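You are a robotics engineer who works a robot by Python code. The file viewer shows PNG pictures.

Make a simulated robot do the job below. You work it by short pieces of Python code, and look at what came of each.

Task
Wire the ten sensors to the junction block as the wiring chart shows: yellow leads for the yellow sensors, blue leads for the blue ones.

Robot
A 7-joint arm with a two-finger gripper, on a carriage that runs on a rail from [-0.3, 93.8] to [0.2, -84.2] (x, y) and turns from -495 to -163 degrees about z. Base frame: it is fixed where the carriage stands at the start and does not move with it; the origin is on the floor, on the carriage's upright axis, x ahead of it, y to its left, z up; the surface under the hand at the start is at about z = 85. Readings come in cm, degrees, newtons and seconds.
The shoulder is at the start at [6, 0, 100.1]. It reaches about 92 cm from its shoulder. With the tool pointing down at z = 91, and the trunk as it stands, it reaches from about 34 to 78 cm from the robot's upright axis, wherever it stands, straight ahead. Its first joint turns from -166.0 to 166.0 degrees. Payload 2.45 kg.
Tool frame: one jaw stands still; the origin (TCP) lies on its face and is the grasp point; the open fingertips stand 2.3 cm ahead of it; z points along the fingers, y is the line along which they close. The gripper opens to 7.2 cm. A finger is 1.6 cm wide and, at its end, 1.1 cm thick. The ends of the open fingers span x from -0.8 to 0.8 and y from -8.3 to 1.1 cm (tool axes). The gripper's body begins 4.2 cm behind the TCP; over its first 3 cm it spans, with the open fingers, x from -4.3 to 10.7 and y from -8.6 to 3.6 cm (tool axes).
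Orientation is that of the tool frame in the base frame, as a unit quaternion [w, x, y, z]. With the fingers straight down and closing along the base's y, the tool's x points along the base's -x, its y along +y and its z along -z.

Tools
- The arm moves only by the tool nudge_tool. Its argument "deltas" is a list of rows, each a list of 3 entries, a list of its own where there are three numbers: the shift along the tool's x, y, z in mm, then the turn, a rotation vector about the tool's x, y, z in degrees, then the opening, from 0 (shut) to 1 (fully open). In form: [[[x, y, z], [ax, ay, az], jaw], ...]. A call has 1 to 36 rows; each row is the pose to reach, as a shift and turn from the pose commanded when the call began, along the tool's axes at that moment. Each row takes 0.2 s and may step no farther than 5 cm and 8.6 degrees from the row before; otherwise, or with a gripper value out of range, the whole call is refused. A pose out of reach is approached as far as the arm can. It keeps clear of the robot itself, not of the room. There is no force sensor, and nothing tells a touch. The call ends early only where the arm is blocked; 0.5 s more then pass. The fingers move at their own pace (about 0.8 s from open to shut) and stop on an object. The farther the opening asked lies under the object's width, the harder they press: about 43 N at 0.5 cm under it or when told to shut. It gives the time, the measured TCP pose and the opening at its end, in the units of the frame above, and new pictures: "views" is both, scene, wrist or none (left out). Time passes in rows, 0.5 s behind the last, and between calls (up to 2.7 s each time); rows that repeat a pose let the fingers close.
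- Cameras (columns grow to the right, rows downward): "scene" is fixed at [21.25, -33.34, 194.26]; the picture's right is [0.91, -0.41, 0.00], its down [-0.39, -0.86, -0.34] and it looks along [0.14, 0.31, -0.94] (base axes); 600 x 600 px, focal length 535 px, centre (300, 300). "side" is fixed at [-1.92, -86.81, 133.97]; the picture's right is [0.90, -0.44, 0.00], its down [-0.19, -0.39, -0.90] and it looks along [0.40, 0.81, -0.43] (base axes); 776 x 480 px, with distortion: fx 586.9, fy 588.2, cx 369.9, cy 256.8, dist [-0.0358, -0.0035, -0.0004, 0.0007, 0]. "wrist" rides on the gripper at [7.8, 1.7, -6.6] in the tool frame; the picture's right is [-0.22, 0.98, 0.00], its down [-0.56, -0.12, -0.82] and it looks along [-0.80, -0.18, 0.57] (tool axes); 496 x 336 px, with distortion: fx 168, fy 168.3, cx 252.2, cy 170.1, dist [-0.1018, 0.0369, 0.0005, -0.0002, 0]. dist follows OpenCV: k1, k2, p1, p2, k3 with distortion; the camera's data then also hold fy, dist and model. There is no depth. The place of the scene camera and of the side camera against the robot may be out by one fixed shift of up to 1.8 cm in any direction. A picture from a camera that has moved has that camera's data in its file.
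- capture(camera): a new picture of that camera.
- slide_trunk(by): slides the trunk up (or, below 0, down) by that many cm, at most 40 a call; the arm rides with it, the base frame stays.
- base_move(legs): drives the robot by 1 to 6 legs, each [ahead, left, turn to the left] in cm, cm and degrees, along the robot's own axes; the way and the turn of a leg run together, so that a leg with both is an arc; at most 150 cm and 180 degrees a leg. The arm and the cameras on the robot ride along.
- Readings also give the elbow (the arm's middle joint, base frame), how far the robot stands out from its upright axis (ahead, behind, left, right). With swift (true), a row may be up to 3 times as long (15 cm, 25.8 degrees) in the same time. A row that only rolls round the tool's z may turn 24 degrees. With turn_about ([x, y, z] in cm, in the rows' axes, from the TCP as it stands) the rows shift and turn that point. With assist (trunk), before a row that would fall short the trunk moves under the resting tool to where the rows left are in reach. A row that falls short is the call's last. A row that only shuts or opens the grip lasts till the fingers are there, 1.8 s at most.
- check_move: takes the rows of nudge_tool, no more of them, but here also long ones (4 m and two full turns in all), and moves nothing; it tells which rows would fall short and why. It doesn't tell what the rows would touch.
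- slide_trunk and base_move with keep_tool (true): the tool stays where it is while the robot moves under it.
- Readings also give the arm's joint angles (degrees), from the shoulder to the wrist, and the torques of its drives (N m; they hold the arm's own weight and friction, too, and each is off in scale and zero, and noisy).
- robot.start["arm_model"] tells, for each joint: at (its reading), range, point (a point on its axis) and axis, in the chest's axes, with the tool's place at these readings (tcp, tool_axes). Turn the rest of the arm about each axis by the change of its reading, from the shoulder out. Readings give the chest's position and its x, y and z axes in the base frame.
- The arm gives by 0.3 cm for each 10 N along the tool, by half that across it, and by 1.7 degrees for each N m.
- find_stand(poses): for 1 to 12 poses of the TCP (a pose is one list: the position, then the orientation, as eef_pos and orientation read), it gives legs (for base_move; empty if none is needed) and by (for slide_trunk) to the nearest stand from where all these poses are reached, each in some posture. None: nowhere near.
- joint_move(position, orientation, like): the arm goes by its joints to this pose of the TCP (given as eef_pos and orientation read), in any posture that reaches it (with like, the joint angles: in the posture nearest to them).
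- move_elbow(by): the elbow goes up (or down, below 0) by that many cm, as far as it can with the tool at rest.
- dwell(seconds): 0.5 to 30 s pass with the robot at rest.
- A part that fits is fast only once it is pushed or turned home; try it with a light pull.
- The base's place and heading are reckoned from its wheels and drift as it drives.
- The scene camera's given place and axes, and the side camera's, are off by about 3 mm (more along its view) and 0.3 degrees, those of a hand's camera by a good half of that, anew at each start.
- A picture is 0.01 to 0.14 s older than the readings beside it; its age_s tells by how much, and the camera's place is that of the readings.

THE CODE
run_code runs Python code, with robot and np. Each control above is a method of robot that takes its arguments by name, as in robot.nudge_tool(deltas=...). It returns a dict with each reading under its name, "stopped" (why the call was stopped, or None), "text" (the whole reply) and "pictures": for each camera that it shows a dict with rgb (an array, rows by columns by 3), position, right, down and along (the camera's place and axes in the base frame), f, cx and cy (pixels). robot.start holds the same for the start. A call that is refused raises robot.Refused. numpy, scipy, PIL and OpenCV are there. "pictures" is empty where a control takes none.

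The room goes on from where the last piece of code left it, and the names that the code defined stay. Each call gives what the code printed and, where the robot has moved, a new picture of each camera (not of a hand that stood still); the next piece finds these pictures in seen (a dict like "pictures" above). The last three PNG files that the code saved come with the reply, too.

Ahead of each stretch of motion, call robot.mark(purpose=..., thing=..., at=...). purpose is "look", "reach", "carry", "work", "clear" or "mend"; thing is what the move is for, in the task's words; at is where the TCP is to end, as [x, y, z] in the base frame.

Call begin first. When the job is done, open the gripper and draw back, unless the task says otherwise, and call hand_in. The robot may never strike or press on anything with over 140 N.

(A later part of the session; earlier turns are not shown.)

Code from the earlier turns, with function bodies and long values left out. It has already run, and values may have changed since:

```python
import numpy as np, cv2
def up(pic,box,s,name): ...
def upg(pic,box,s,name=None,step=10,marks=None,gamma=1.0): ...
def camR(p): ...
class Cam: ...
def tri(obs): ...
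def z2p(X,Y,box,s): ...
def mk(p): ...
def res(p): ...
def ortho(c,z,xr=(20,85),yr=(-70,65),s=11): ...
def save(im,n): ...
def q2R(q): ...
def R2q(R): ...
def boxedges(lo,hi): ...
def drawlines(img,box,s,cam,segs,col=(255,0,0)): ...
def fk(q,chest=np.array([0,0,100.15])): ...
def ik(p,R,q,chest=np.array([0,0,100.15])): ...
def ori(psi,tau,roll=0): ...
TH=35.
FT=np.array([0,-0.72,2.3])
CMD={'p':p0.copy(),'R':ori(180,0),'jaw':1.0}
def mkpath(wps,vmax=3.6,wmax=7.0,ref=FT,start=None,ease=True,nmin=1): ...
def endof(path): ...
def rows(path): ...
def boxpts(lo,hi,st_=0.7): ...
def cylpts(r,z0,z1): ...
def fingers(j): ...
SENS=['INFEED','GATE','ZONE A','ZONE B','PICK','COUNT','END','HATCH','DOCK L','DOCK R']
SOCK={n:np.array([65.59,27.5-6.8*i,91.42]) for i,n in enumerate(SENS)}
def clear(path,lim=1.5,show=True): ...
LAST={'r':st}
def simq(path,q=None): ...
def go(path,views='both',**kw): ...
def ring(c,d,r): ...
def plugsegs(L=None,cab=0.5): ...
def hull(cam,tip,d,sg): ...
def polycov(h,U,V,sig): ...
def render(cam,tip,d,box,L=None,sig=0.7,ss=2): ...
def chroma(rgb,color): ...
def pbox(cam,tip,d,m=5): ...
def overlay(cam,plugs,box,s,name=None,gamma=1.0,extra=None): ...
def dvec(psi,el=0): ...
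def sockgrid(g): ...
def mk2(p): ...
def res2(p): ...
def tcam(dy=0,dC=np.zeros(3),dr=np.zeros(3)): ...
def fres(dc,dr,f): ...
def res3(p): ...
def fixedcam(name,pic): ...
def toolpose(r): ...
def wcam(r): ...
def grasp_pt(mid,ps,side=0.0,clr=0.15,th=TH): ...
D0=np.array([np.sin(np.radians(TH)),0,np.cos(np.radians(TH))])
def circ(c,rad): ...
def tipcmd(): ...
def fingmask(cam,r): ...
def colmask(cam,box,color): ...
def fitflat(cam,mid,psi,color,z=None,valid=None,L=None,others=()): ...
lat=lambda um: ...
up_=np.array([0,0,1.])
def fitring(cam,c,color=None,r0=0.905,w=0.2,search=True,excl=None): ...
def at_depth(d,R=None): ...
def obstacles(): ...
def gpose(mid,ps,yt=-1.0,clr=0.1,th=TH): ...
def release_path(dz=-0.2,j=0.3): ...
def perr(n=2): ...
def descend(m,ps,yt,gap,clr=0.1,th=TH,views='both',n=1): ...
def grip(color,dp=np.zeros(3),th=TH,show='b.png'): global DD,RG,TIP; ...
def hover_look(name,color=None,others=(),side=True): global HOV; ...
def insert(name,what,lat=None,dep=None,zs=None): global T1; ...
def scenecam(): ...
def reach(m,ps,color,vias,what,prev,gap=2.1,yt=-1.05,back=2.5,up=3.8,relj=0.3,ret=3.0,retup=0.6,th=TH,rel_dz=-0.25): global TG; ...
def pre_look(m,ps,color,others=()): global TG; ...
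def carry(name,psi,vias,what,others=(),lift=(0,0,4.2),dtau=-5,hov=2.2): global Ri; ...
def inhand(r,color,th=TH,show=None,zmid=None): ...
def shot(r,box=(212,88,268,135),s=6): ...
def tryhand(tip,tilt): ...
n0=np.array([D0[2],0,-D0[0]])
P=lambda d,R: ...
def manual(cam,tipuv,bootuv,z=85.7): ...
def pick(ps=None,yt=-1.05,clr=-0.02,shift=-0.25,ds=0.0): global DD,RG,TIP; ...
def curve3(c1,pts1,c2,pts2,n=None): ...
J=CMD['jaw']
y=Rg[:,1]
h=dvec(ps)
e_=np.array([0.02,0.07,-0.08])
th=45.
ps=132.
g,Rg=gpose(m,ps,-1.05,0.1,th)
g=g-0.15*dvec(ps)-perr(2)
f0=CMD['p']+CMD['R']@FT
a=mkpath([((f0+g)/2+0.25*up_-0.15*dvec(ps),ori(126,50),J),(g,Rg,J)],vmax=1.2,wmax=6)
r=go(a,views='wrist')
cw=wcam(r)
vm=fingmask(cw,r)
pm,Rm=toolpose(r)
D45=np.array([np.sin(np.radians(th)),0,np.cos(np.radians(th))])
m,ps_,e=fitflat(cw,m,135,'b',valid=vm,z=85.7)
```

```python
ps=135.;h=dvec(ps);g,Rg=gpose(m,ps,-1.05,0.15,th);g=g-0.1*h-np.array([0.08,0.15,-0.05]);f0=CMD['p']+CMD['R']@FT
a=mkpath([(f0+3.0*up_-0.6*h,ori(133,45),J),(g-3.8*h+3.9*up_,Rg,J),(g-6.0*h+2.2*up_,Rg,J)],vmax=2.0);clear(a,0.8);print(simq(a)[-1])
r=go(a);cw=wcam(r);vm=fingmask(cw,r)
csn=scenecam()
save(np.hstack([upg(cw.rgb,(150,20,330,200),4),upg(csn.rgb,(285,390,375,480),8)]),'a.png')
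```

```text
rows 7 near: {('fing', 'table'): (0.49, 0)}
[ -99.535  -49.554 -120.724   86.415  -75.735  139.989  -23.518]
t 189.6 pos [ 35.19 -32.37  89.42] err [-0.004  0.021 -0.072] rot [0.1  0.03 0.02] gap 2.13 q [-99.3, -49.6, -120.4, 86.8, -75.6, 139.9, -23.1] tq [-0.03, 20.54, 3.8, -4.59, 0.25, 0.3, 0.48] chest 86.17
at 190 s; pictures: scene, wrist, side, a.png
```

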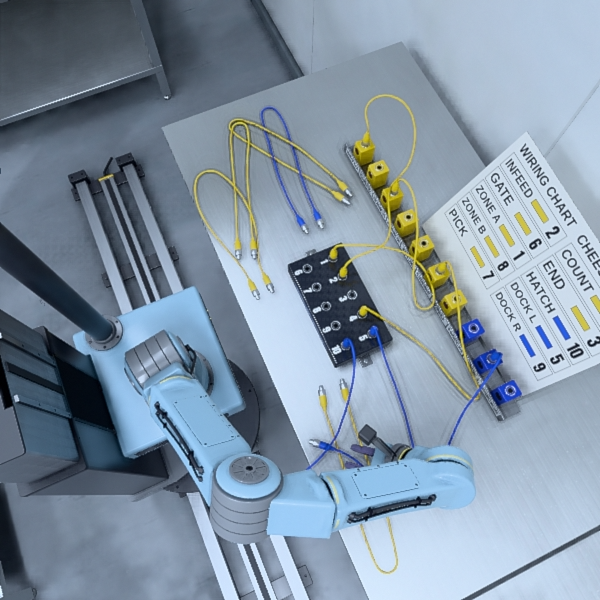

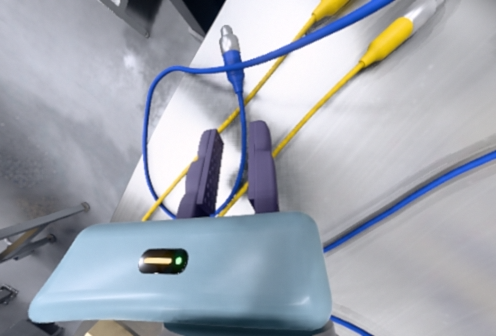

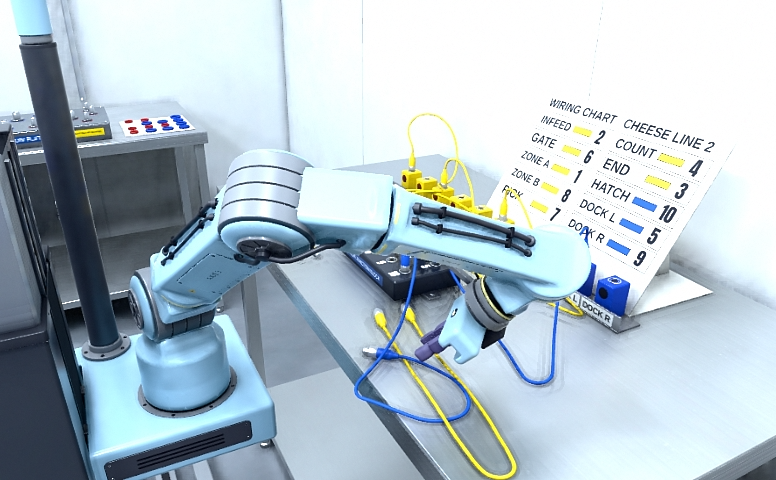

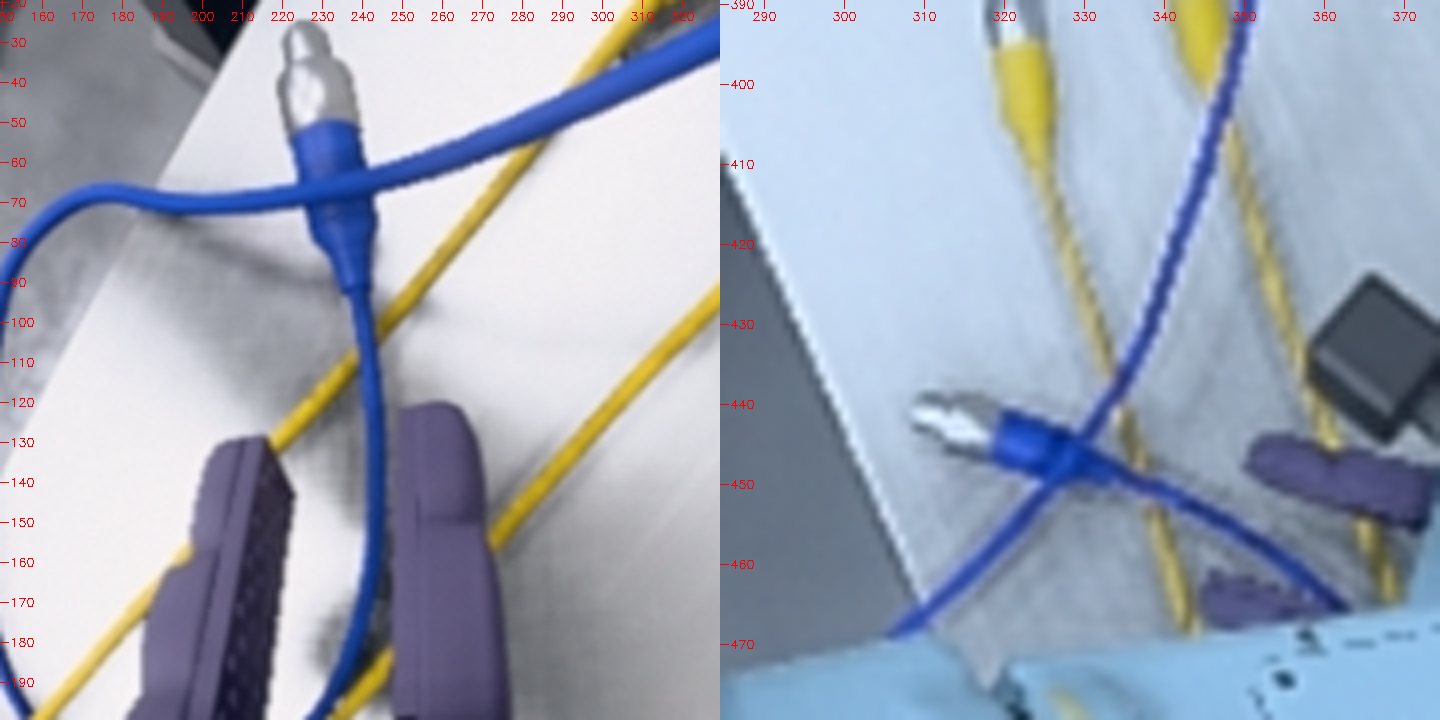

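```python
wp=[z2p(x,y,(150,20),4) for x,y in [(105,193),(200,203),(280,195),(340,185),(450,152),(560,108)]]
sc=[z2p(x-720,y,(285,390),8) for x,y in [(1250,0),(1225,130),(1185,260),(1130,380),(1075,455),(1000,540),(900,632)]]
for o in curve3(cw,wp,csn,sc):print(o)
m,ps=manual(cw,(224.8,27.5),(238.3,92));print(m,ps)
overlay(cw,[(m+2.8*dvec(ps),dvec(ps))],(195,15,275,110),5,'b.png')
```

```text
[]
[array([ 27.2, -29.8,  85.6])]
[array([ 29.4, -29. ,  87.2])]
[array([ 30.7, -28.4,  88.1])]
[array([ 32.3, -27.5,  89.4])]
[array([ 33.5, -26.5,  90.2])]
len 5.09
[ 29.292 -27.923  85.7  ] 137.89837361114894
at 190 s; pictures: b.png
```

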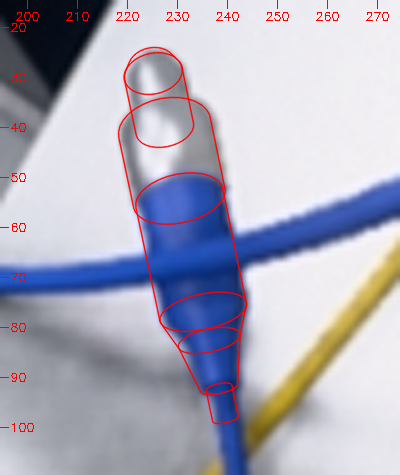

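```python
ps=136.5;h=dvec(ps);g,Rg=gpose(m,ps,-1.05,0.08);g=g-np.array([0.05,0.1,-0.06]);y=Rg[:,1]
a=mkpath([(g-3.8*h+2.9*y+1.1*up_,Rg,J),(g-1.5*h+3.0*y+1.0*up_,Rg,J),(g+0.5*h+2.7*y+1.6*up_,Rg,J),(g+0.6*h+0.3*y+1.7*up_,Rg,J),(g+0.2*h+0.8*up_,Rg,J),(g,Rg,J)],vmax=1.6);clear(a,0.8);print(simq(a)[::3].round(0))
t=robot.check_move(deltas=rows(a))['text'];print(t);assert 'every' in t
r=go(a,views='wrist');cw=wcam(r);vm=fingmask(cw,r);pm,Rm=toolpose(r)
m,ps_,e=fitflat(cw,m,ps,'b',valid=vm,z=85.7);print(m,ps_,e,'in tool',Rm.T@(m-pm),(Rm.T@(m-pm))@D0)
overlay(cw,[(m+2.8*dvec(ps_),dvec(ps_))],(150,70,330,215),5,'a.png')
```

```text
rows 11 near: {('fing', 'table'): (0.14, 10)}
[[-100.  -50. -121.   86.  -76.  141.  -24.]
 [-103.  -52. -122.   90.  -75.  146.  -24.]
 [ -97.  -49. -118.   99.  -68.  138.  -16.]
 [ -96.  -50. -120.   99.  -71.  139.  -20.]]
every row is in reach
t 192.1 pos [ 31.02 -28.17  86.99] err [-0.022  0.113 -0.025] rot [ 0.23  0.25 -0.25] gap 2.13 q [-95.9, -50.6, -119.5, 98.6, -71.2, 138.4, -19.0] tq [-0.57, 17.6, 3.78, -3.95, -0.08, -0.08, 0.44] chest 86.18 
[ 29.207 -27.852  85.7  ] 138.70528844648598 0.15734581952628254 in tool [-0.196 -1.024  1.963] 1.4952397658713532
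at 192 s; pictures: scene, wrist, side, a.png
```

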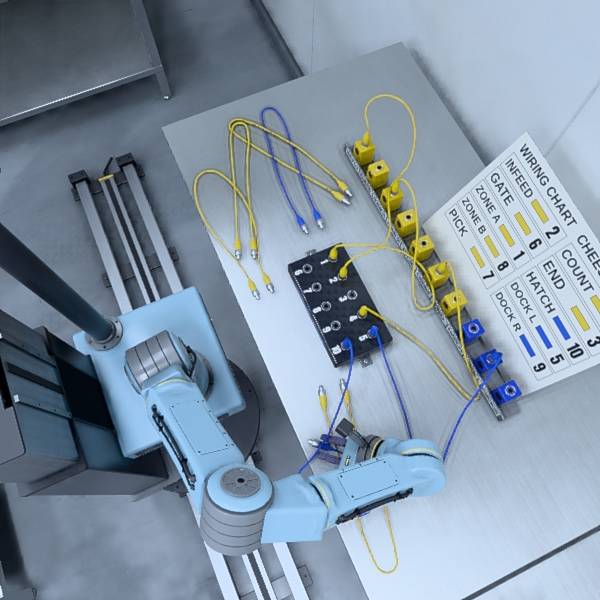

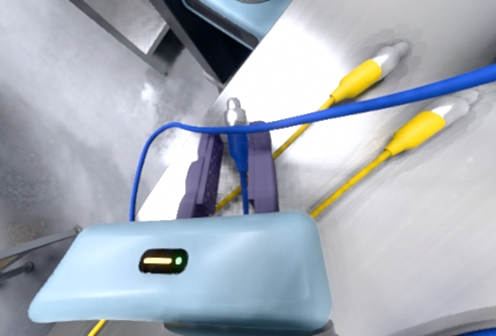

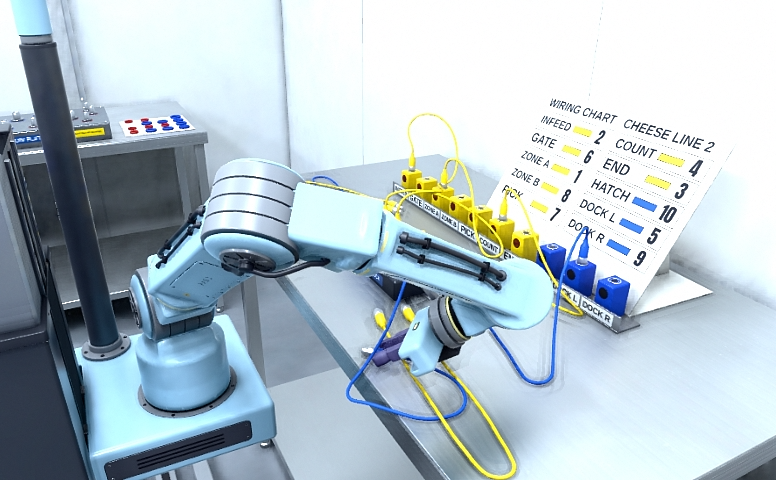

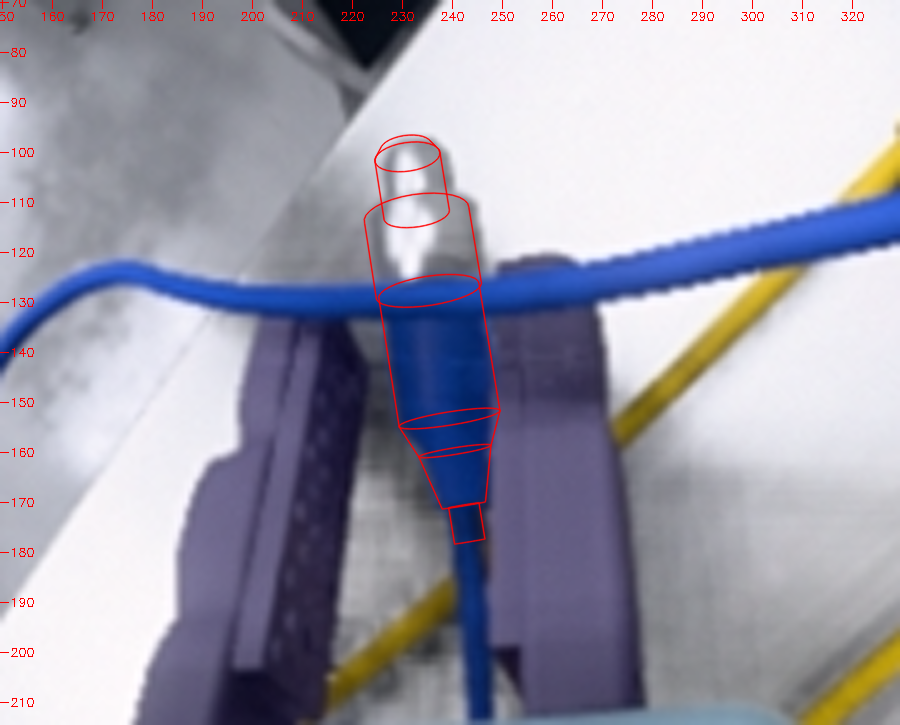

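```python
pc=CMD['p']-0.25*y-0.03*up_
r=go([(pc,Rg,J*0.8),(pc,Rg,0),(pc,Rg,0)],views='wrist');assert 1.25<r['finger_gap']<1.47;zg=toolpose(r)[0][2]
robot.mark(purpose='carry',thing='blue lead, plug to sensor HATCH',at=[64.6,-19.4,94.7])
f0=CMD['p']+CMD['R']@FT
a=mkpath([(f0-1.5*h+0.5*up_,Rg,0),(f0-5.5*h+0.7*up_+0.5*y,Rg,0),(f0-7.5*h+2.5*up_+1.0*y,ori(136.5,51),0)],vmax=2.2);clear(a,0.5);print(simq(a)[-1])
r=go(a,views='wrist');cw=wcam(r);pm,Rm=toolpose(r)
def inhand_air(r,color,n=-1.26):
    cw=wcam(r);pm,Rm=toolpose(r);vm=fingmask(cw,r)
    # virtual frame in which the plug lies flat
    Rv=ori(0,90-TH);pv=np.array([0,0,0.]);cv_=Cam(cw.p,R=Rv@Rm.T@cw.R,C=Rv@Rm.T@(cw.C-pm))
    m0=Rv@(1.55*D0+n*n0+np.array([0,-0.71,0]));m,ps,e=fitflat(cv_,m0,0,color,valid=vm,z=m0[2]);mt=Rv.T@m;print('mid',mt,'yaw',round(ps,1),'axial',(mt@D0).round(2),'e',round(e,2))
    mt[1]=-0.71;return mt+2.8*D0,D0.copy()
TIP,DD=inhand_air(r,'b');overlay(cw,[(pm+Rm@TIP,Rm@DD)],(205,80,275,185),4,'b.png')
```

```text
t 193.0 pos [ 30.9  -28.26  86.99] err [0.03  0.204 0.005] rot [ 0.02  0.27 -0.11] gap 1.3 q [-95.7, -50.5, -119.7, 98.5, -71.6, 138.7, -19.5] tq [-0.2, 18.39, 3.61, -3.35, 0.14, -0.07, 0.44] chest 86.17 
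rows 6 near: {('fing', 'table'): (0.36, 0)}
[-105.946  -51.035 -127.342   80.044  -84.667  154.531  -38.376]
t 194.8 pos [ 36.9  -32.7   89.49] err [-0.028  0.135 -0.123] rot [ 0.01 -0.02  0.19] gap 1.3 q [-105.7, -51.0, -126.9, 80.4, -84.4, 154.1, -37.8] tq [-0.31, 21.36, 4.37, -3.98, 0.28, 0.38, 0.4] chest 86.17 
mid [-0.168 -0.575  1.956] yaw -0.9 axial 1.51 e 0.04
at 195 s; pictures: scene, wrist, side, b.png
```

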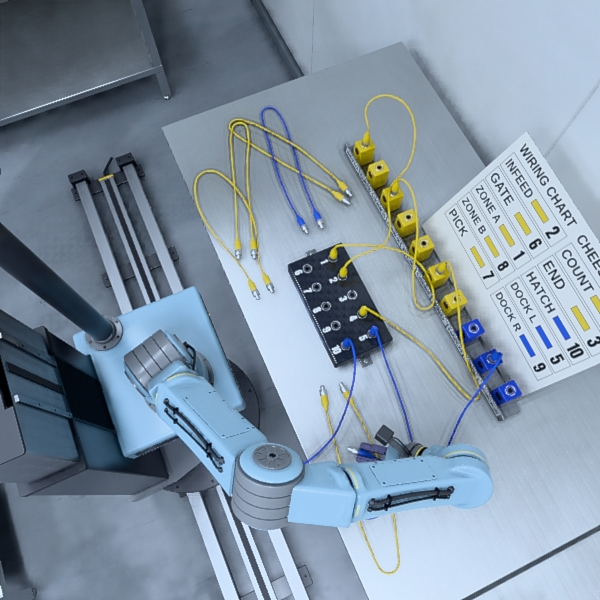

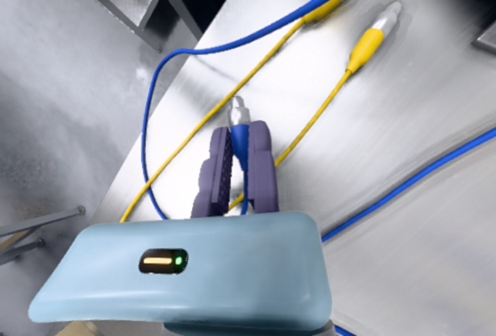

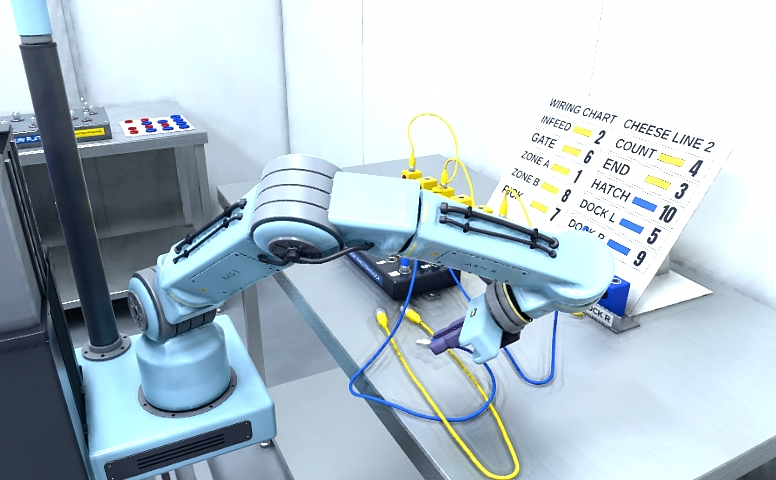

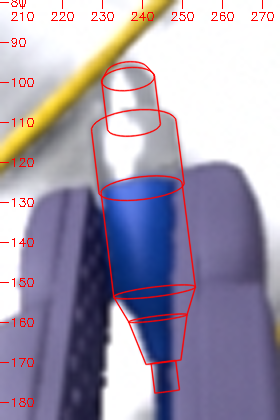

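```python
for i,n in enumerate(SENS): SOCK[n]=np.array([65.79,-3.0+6.8*(4.5-i),91.31])
for i in range(10): SOCK[str(i+1)]=np.array([47.72 if i<5 else 41.72,6.11-4.6*(i%5),88.70])
carry('HATCH',172,[((42,-25.5,95.5),ori(143,22)),((55,-20.5,97),ori(158,-12)),((63.7,-19.8,95.5),ori(170,-31))],'blue lead, plug to sensor HATCH',others=('END',),lift=(2,0.5,2.5),dtau=-8)
```

```text
rows 17 near: {}
every row is in reach [-115.  -53.  -92.   88.  -92.   70.   17.]
t 198.6 pos [ 64.63 -19.16  97.62] err [-0.074  0.119 -0.182] rot [ 0.09  0.09 -0.28] gap 1.3 q [-115.5, -51.6, -93.4, 88.5, -90.3, 68.9, 17.4] tq [-0.53, 19.51, 6.19, -4.77, -0.56, -0.87, 0.27] chest 86.16 
  HATCH [ 65.738 -19.959  91.31 ] d [-0.052  0.041] r 0.901 e 43.3
  END [ 65.712 -13.217  91.31 ] d [-0.078 -0.017] r 0.876 e 19.7
tip [ 65.762 -20.039  93.385] socket-tip [-0.024  0.081 -2.075] lat 0.072 depth -0.036
at 199 s; pictures: scene, wrist, side, a.png
```

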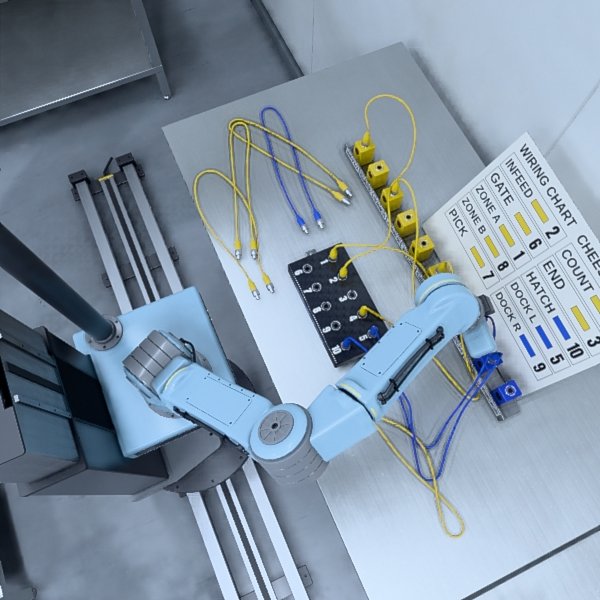

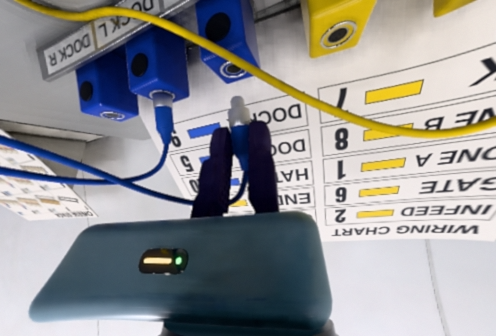

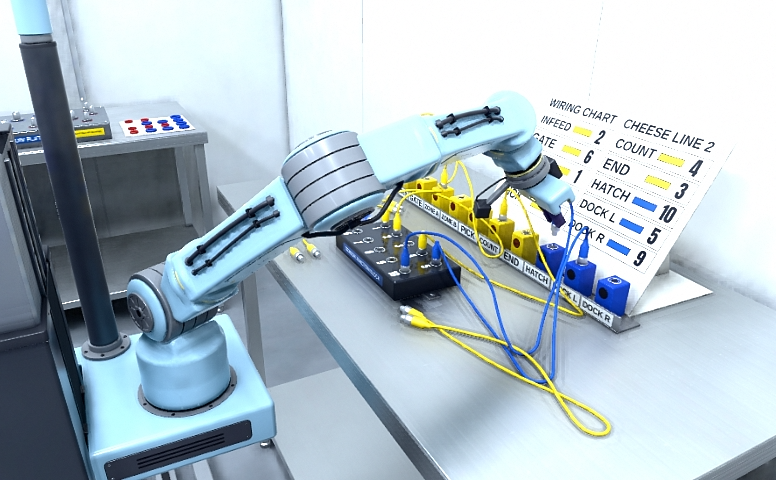

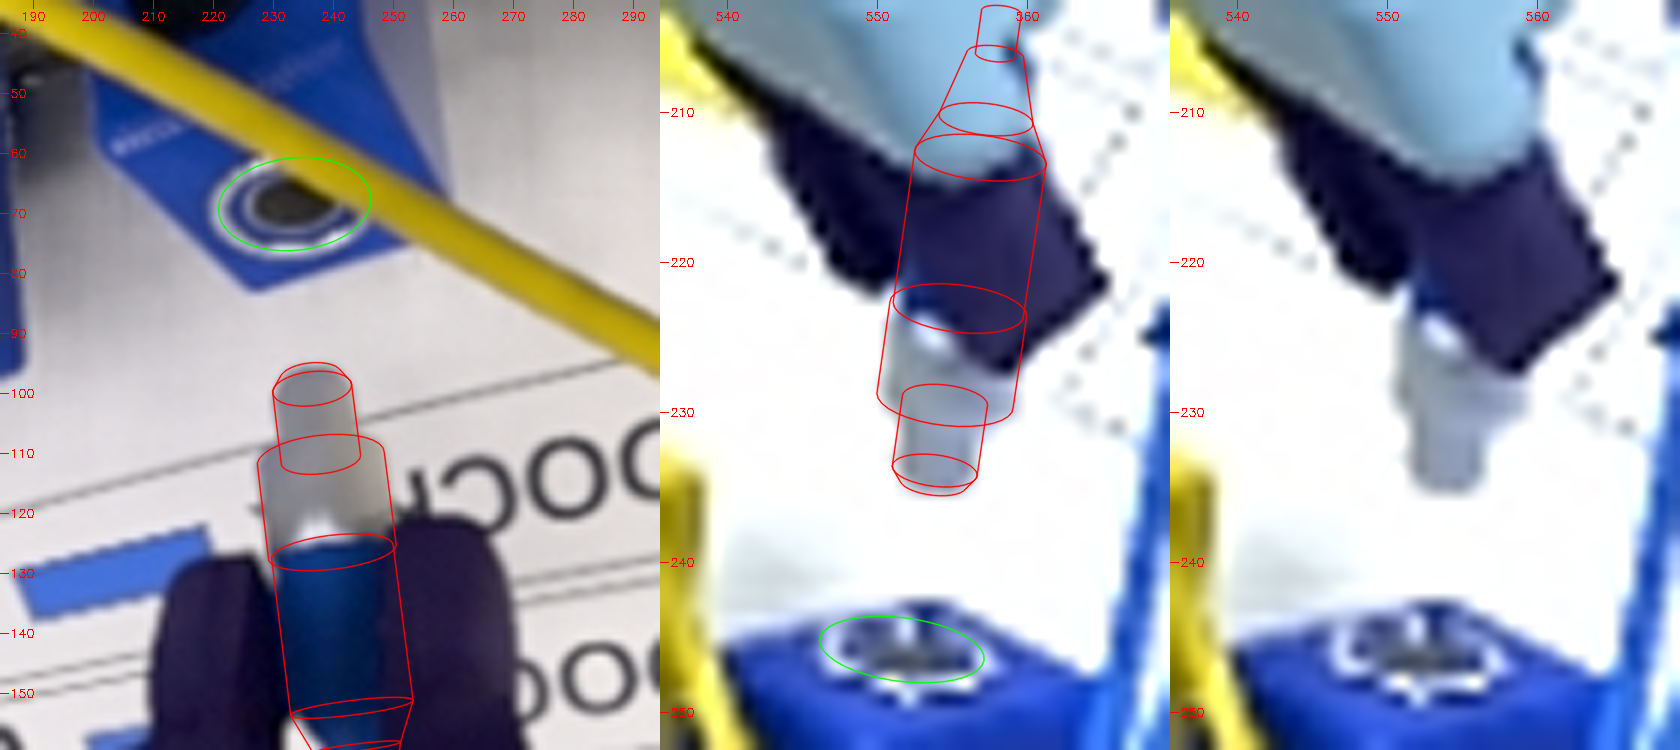

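```python
insert('HATCH','blue lead at HATCH',lat=0.06,dep=0.01)
cs_=fixedcam('side',robot.capture(camera='side')['pictures']['side'])
upg(cs_.rgb,(380,215,630,450),5,'b.png')
```

```text
corr lat 0.06 dep 0.01 dz -2.07
t 199.9 pos [ 64.67 -19.07  95.29] err [-0.052  0.151  0.113] rot [ 0.03 -0.24 -0.16] gap 1.3 q [-115.3, -53.0, -94.7, 91.5, -92.4, 65.9, 21.2] tq [-0.08, 17.01, 5.09, -2.95, 0.0, -0.14, 0.3] chest 86.18 
depth 0.34
t 200.8 pos [ 64.58 -18.99  94.6 ] err [-0.142  0.231  0.623] rot [-0.23 -0.84 -0.23] gap 1.3 q [-115.0, -53.3, -95.1, 92.8, -93.6, 64.5, 23.0] tq [-0.23, 11.89, 0.54, 1.49, 0.91, 0.86, 0.32] chest 86.28 
depth 1.02
t 201.5 pos [ 64.85 -19.19  94.76] err [ 0.128  0.031 -0.167] rot [ 0.13  0.12 -0.38] gap 1.3 q [-115.3, -53.2, -95.1, 91.8, -92.3, 65.6, 21.5] tq [0.5, 21.25, 6.82, -6.12, -0.87, -0.92, 0.23] chest 86.13 
depth 0.88
at 202 s; pictures: scene, wrist, side, a.png, b.png
```

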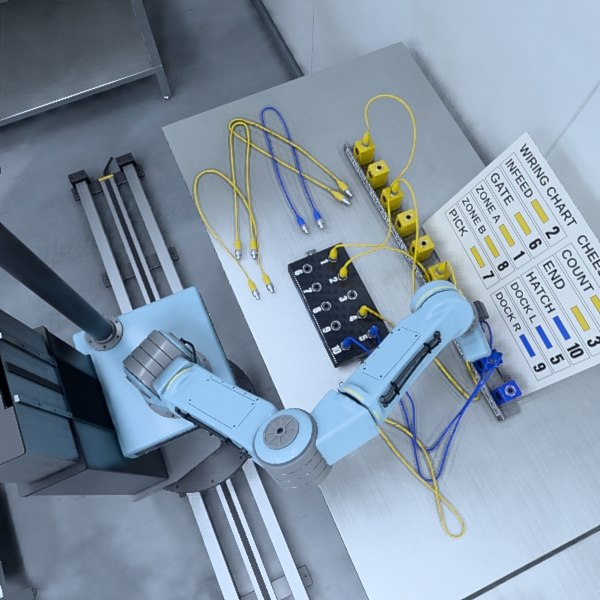

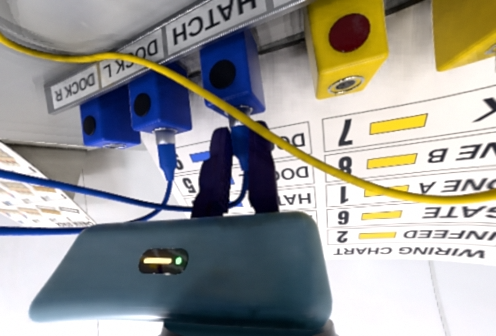

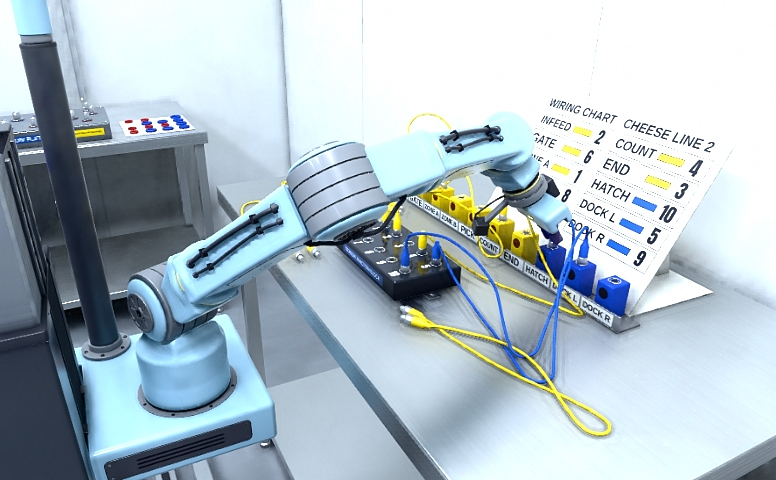

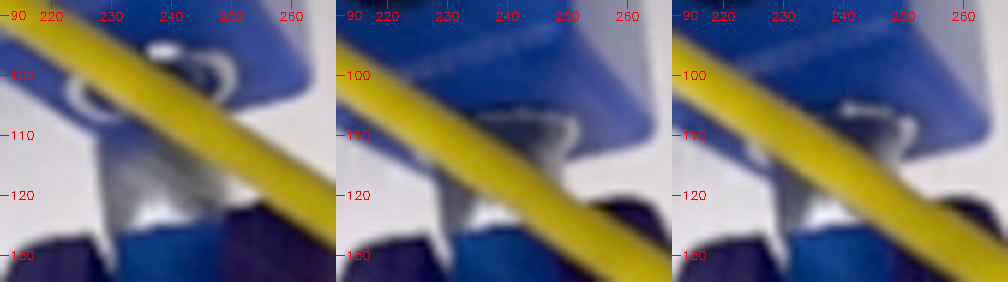

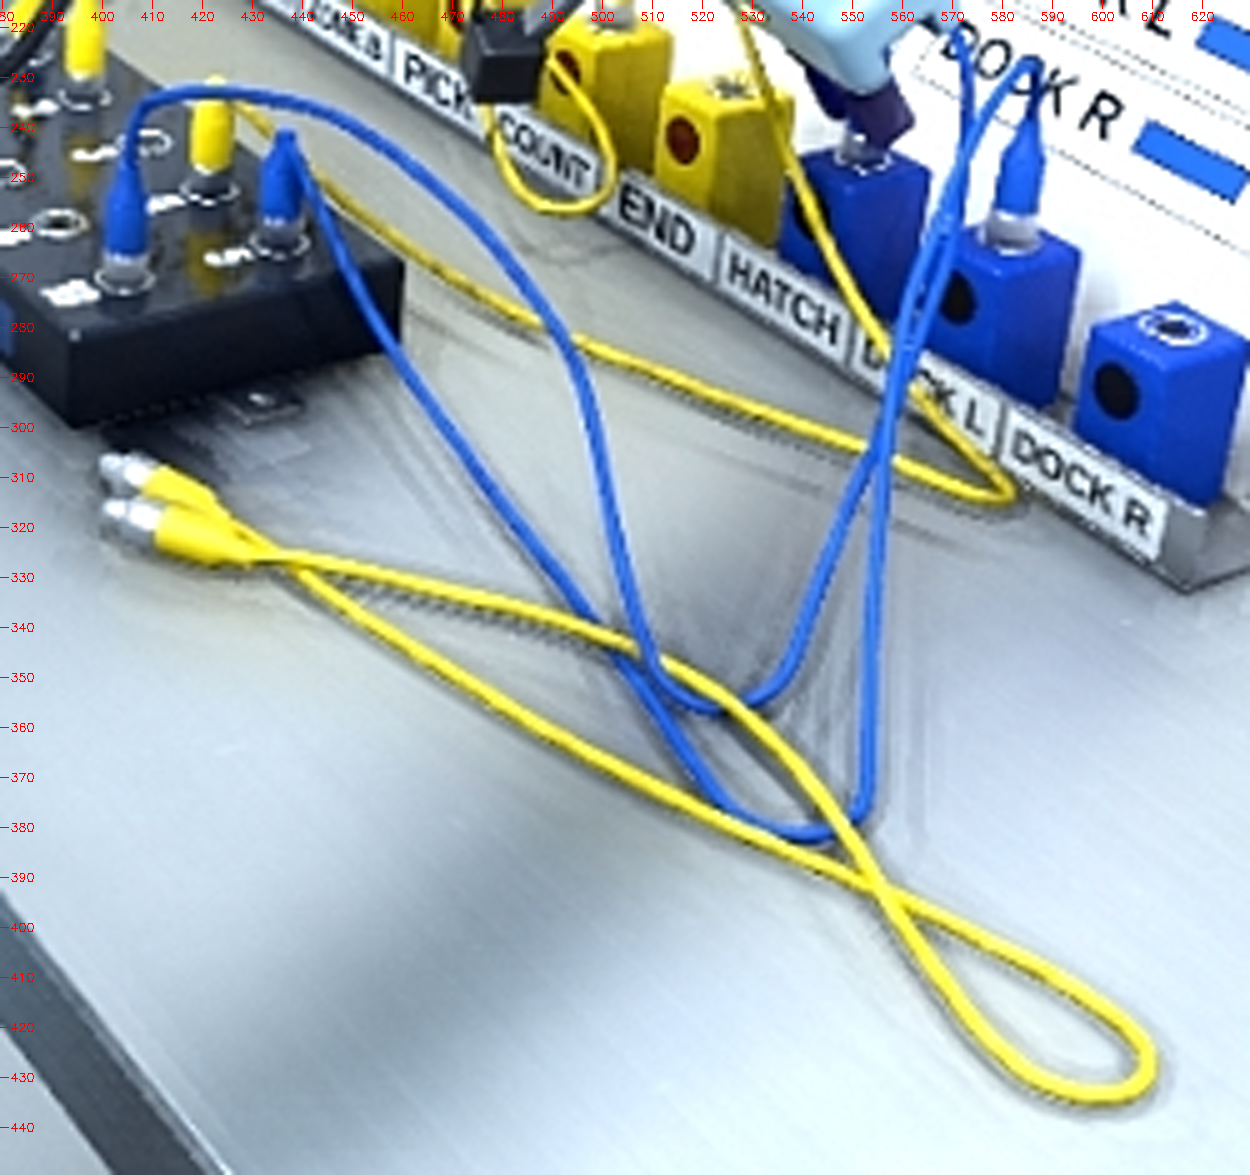

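```python
print(LAST['r']['elbow'])
mb,pb=manual(cs_,(401.5,316),(429.5,325));ma,pa=manual(cs_,(400.5,307),(424,318));print(mb,pb,ma,pa)
overlay(cs_,[(mb+2.8*dvec(pb),dvec(pb)),(ma+2.8*dvec(pa),dvec(pa))],(390,295,445,335),10,'b.png')
reach(mb,pb,'y',[((55,-20,100.5),ori(160,-5)),((41,-23,97),ori(pb+10,35))],'fourth yellow lead, first plug','blue lead, plug in HATCH',gap=2.15,back=3.5,up=4.0)
```

```text
[23.4, -28.04, 110.26]
len 4.79
len 4.74
[ 37.878 -22.704  85.7  ] 121.35036173034003 [ 38.56  -20.482  85.7  ] 109.90836389694336
rows 17 near: {}
every row is in reach [-105.  -54. -117.   82.  -61.  141.   -3.]
t 202.3 pos [ 64.87 -18.83  94.75] err [0.099 0.044 0.073] rot [ 0.23  0.11 -0.34] gap 2.11 q [-115.7, -53.1, -95.3, 91.9, -92.4, 65.7, 22.0] tq [-0.24, 19.43, 5.8, -4.99, -0.46, -0.72, 0.28] chest 86.16 
t 206.5 pos [ 41.37 -26.5   90.86] err [ 0.002 -0.086 -0.115] rot [0.17 0.09 0.02] gap 2.11 q [-104.7, -54.9, -116.3, 82.7, -61.4, 140.4, -1.9] tq [0.79, 21.8, 4.78, -4.02, 0.7, 0.51, 0.51] chest 86.1 
plug [ 37.742 -22.982  85.7  ] 122.0 e 0.18 moved [-0.136 -0.278]
at 207 s; pictures: scene, wrist, side, b.png, a.png
```

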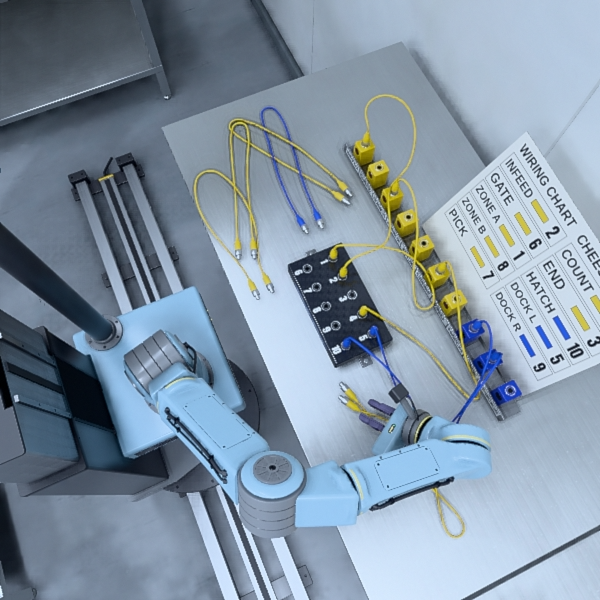

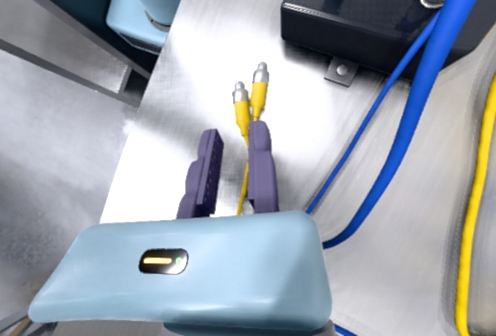

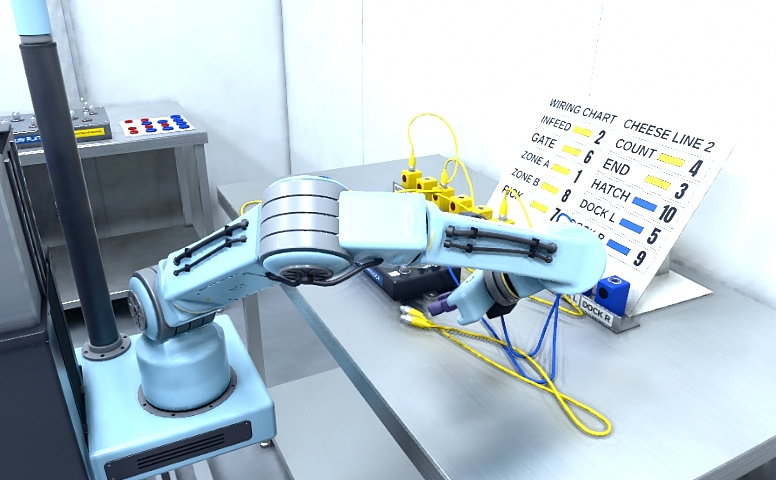

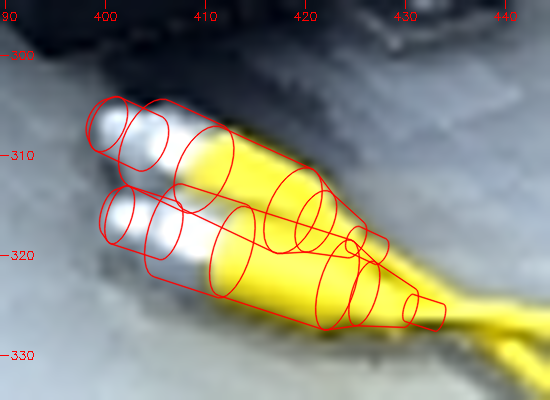

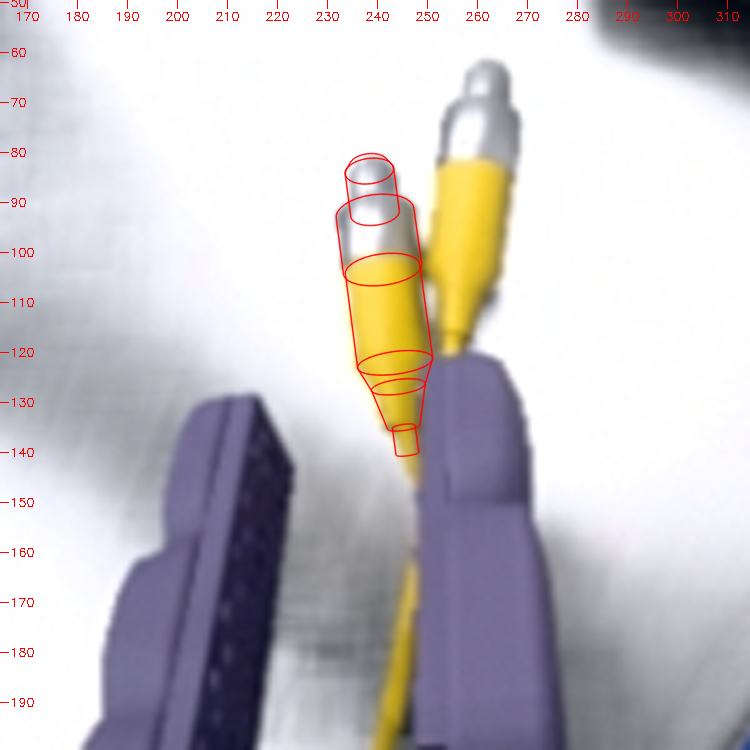

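```python
sc=scenecam();save(ortho(sc,86,(22,75),(-65,62),8),'a.png')
rw=robot.capture(camera='wrist');print(rw.keys())
cw=wcam(LAST['r']);save(upg(cw.rgb,(0,0,496,336),2.4,step=20),'b.png')
cs_=fixedcam('side',robot.capture(camera='side')['pictures']['side']);save(upg(cs_.rgb,(150,60,650,420),2.4,step=20),'c.png')
print(CMD,TG)
```

```text
dict_keys(['stopped', 'text', 'taken', 'pictures'])
{'p': array([ 41.368, -26.414,  90.975]), 'R': array([[-0.298,  0.854, -0.426],
       [ 0.49 ,  0.52 ,  0.7  ],
       [ 0.819, -0.   , -0.574]]), 'jaw': 0.3} (array([ 37.742, -22.982,  85.7  ]), np.float64(122.01573475551784), 'y')
at 207 s; pictures: a.png, b.png, c.png
```

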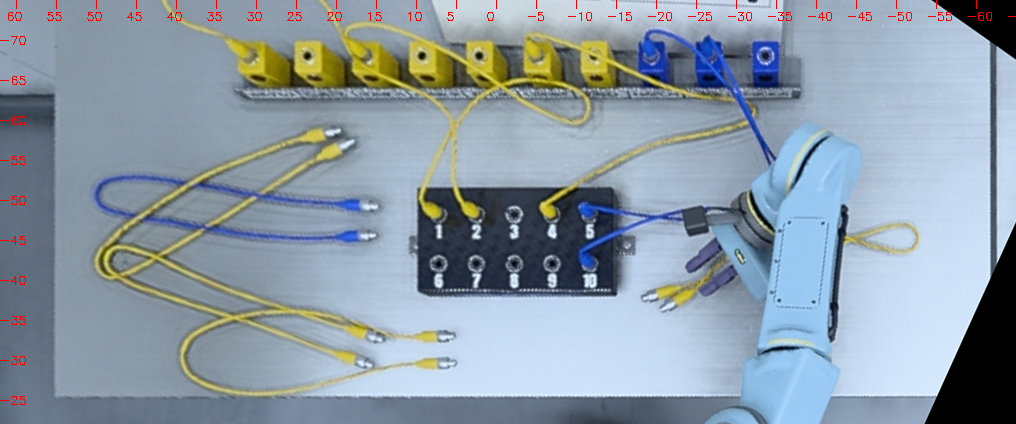

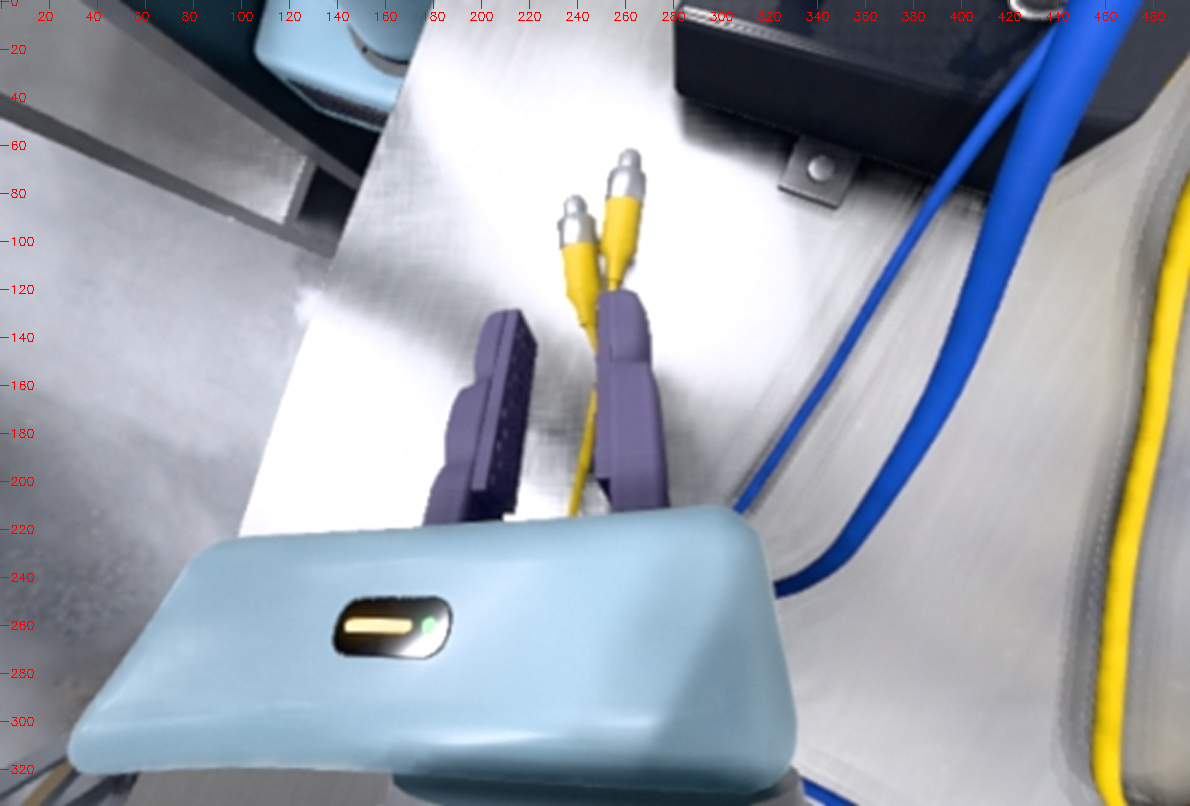

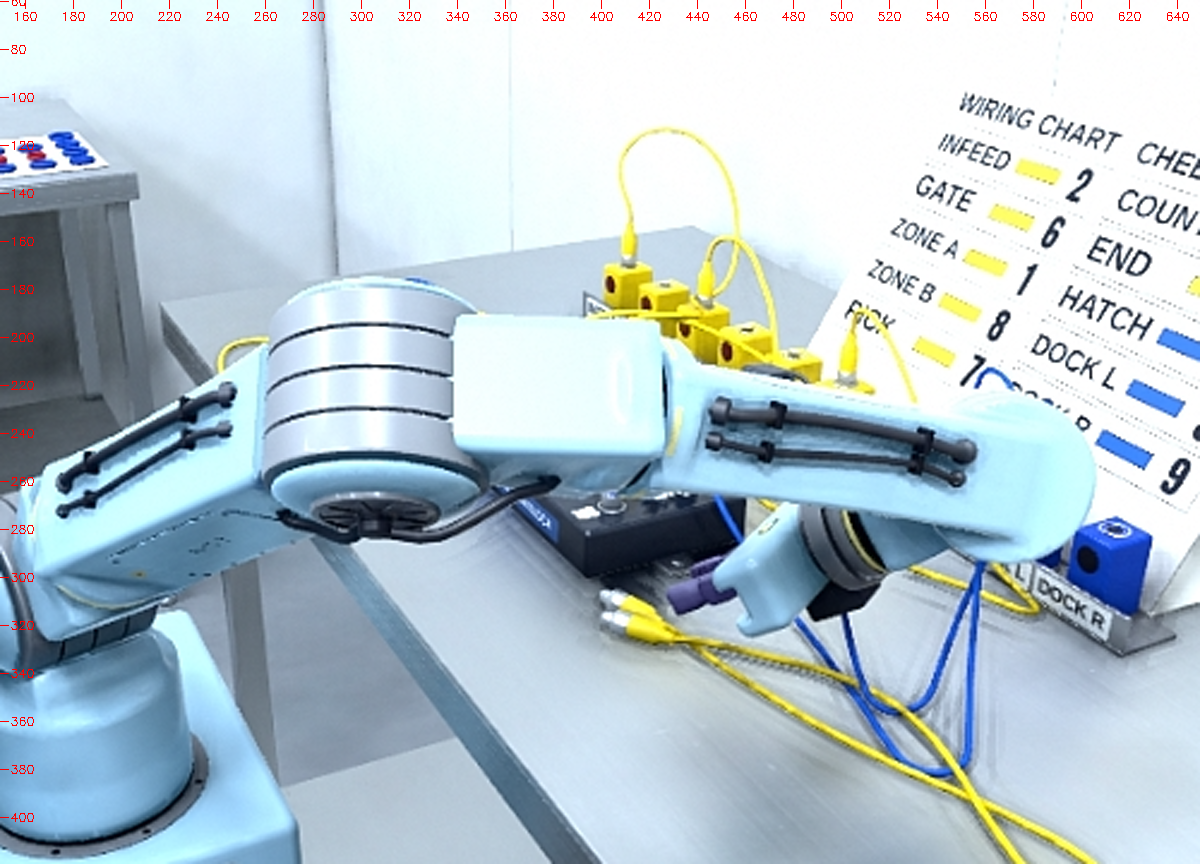

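```python
save(upg(cs_.rgb,(390,280,640,440),5,step=10),'a.png')
save(upg(cw.rgb,(205,50,295,160),9,step=10),'b.png')
save(ortho(cw,85.7,(31,46),(-31,-15),50),'c.png')
```

```text
at 207 s; pictures: a.png, b.png, c.png
```

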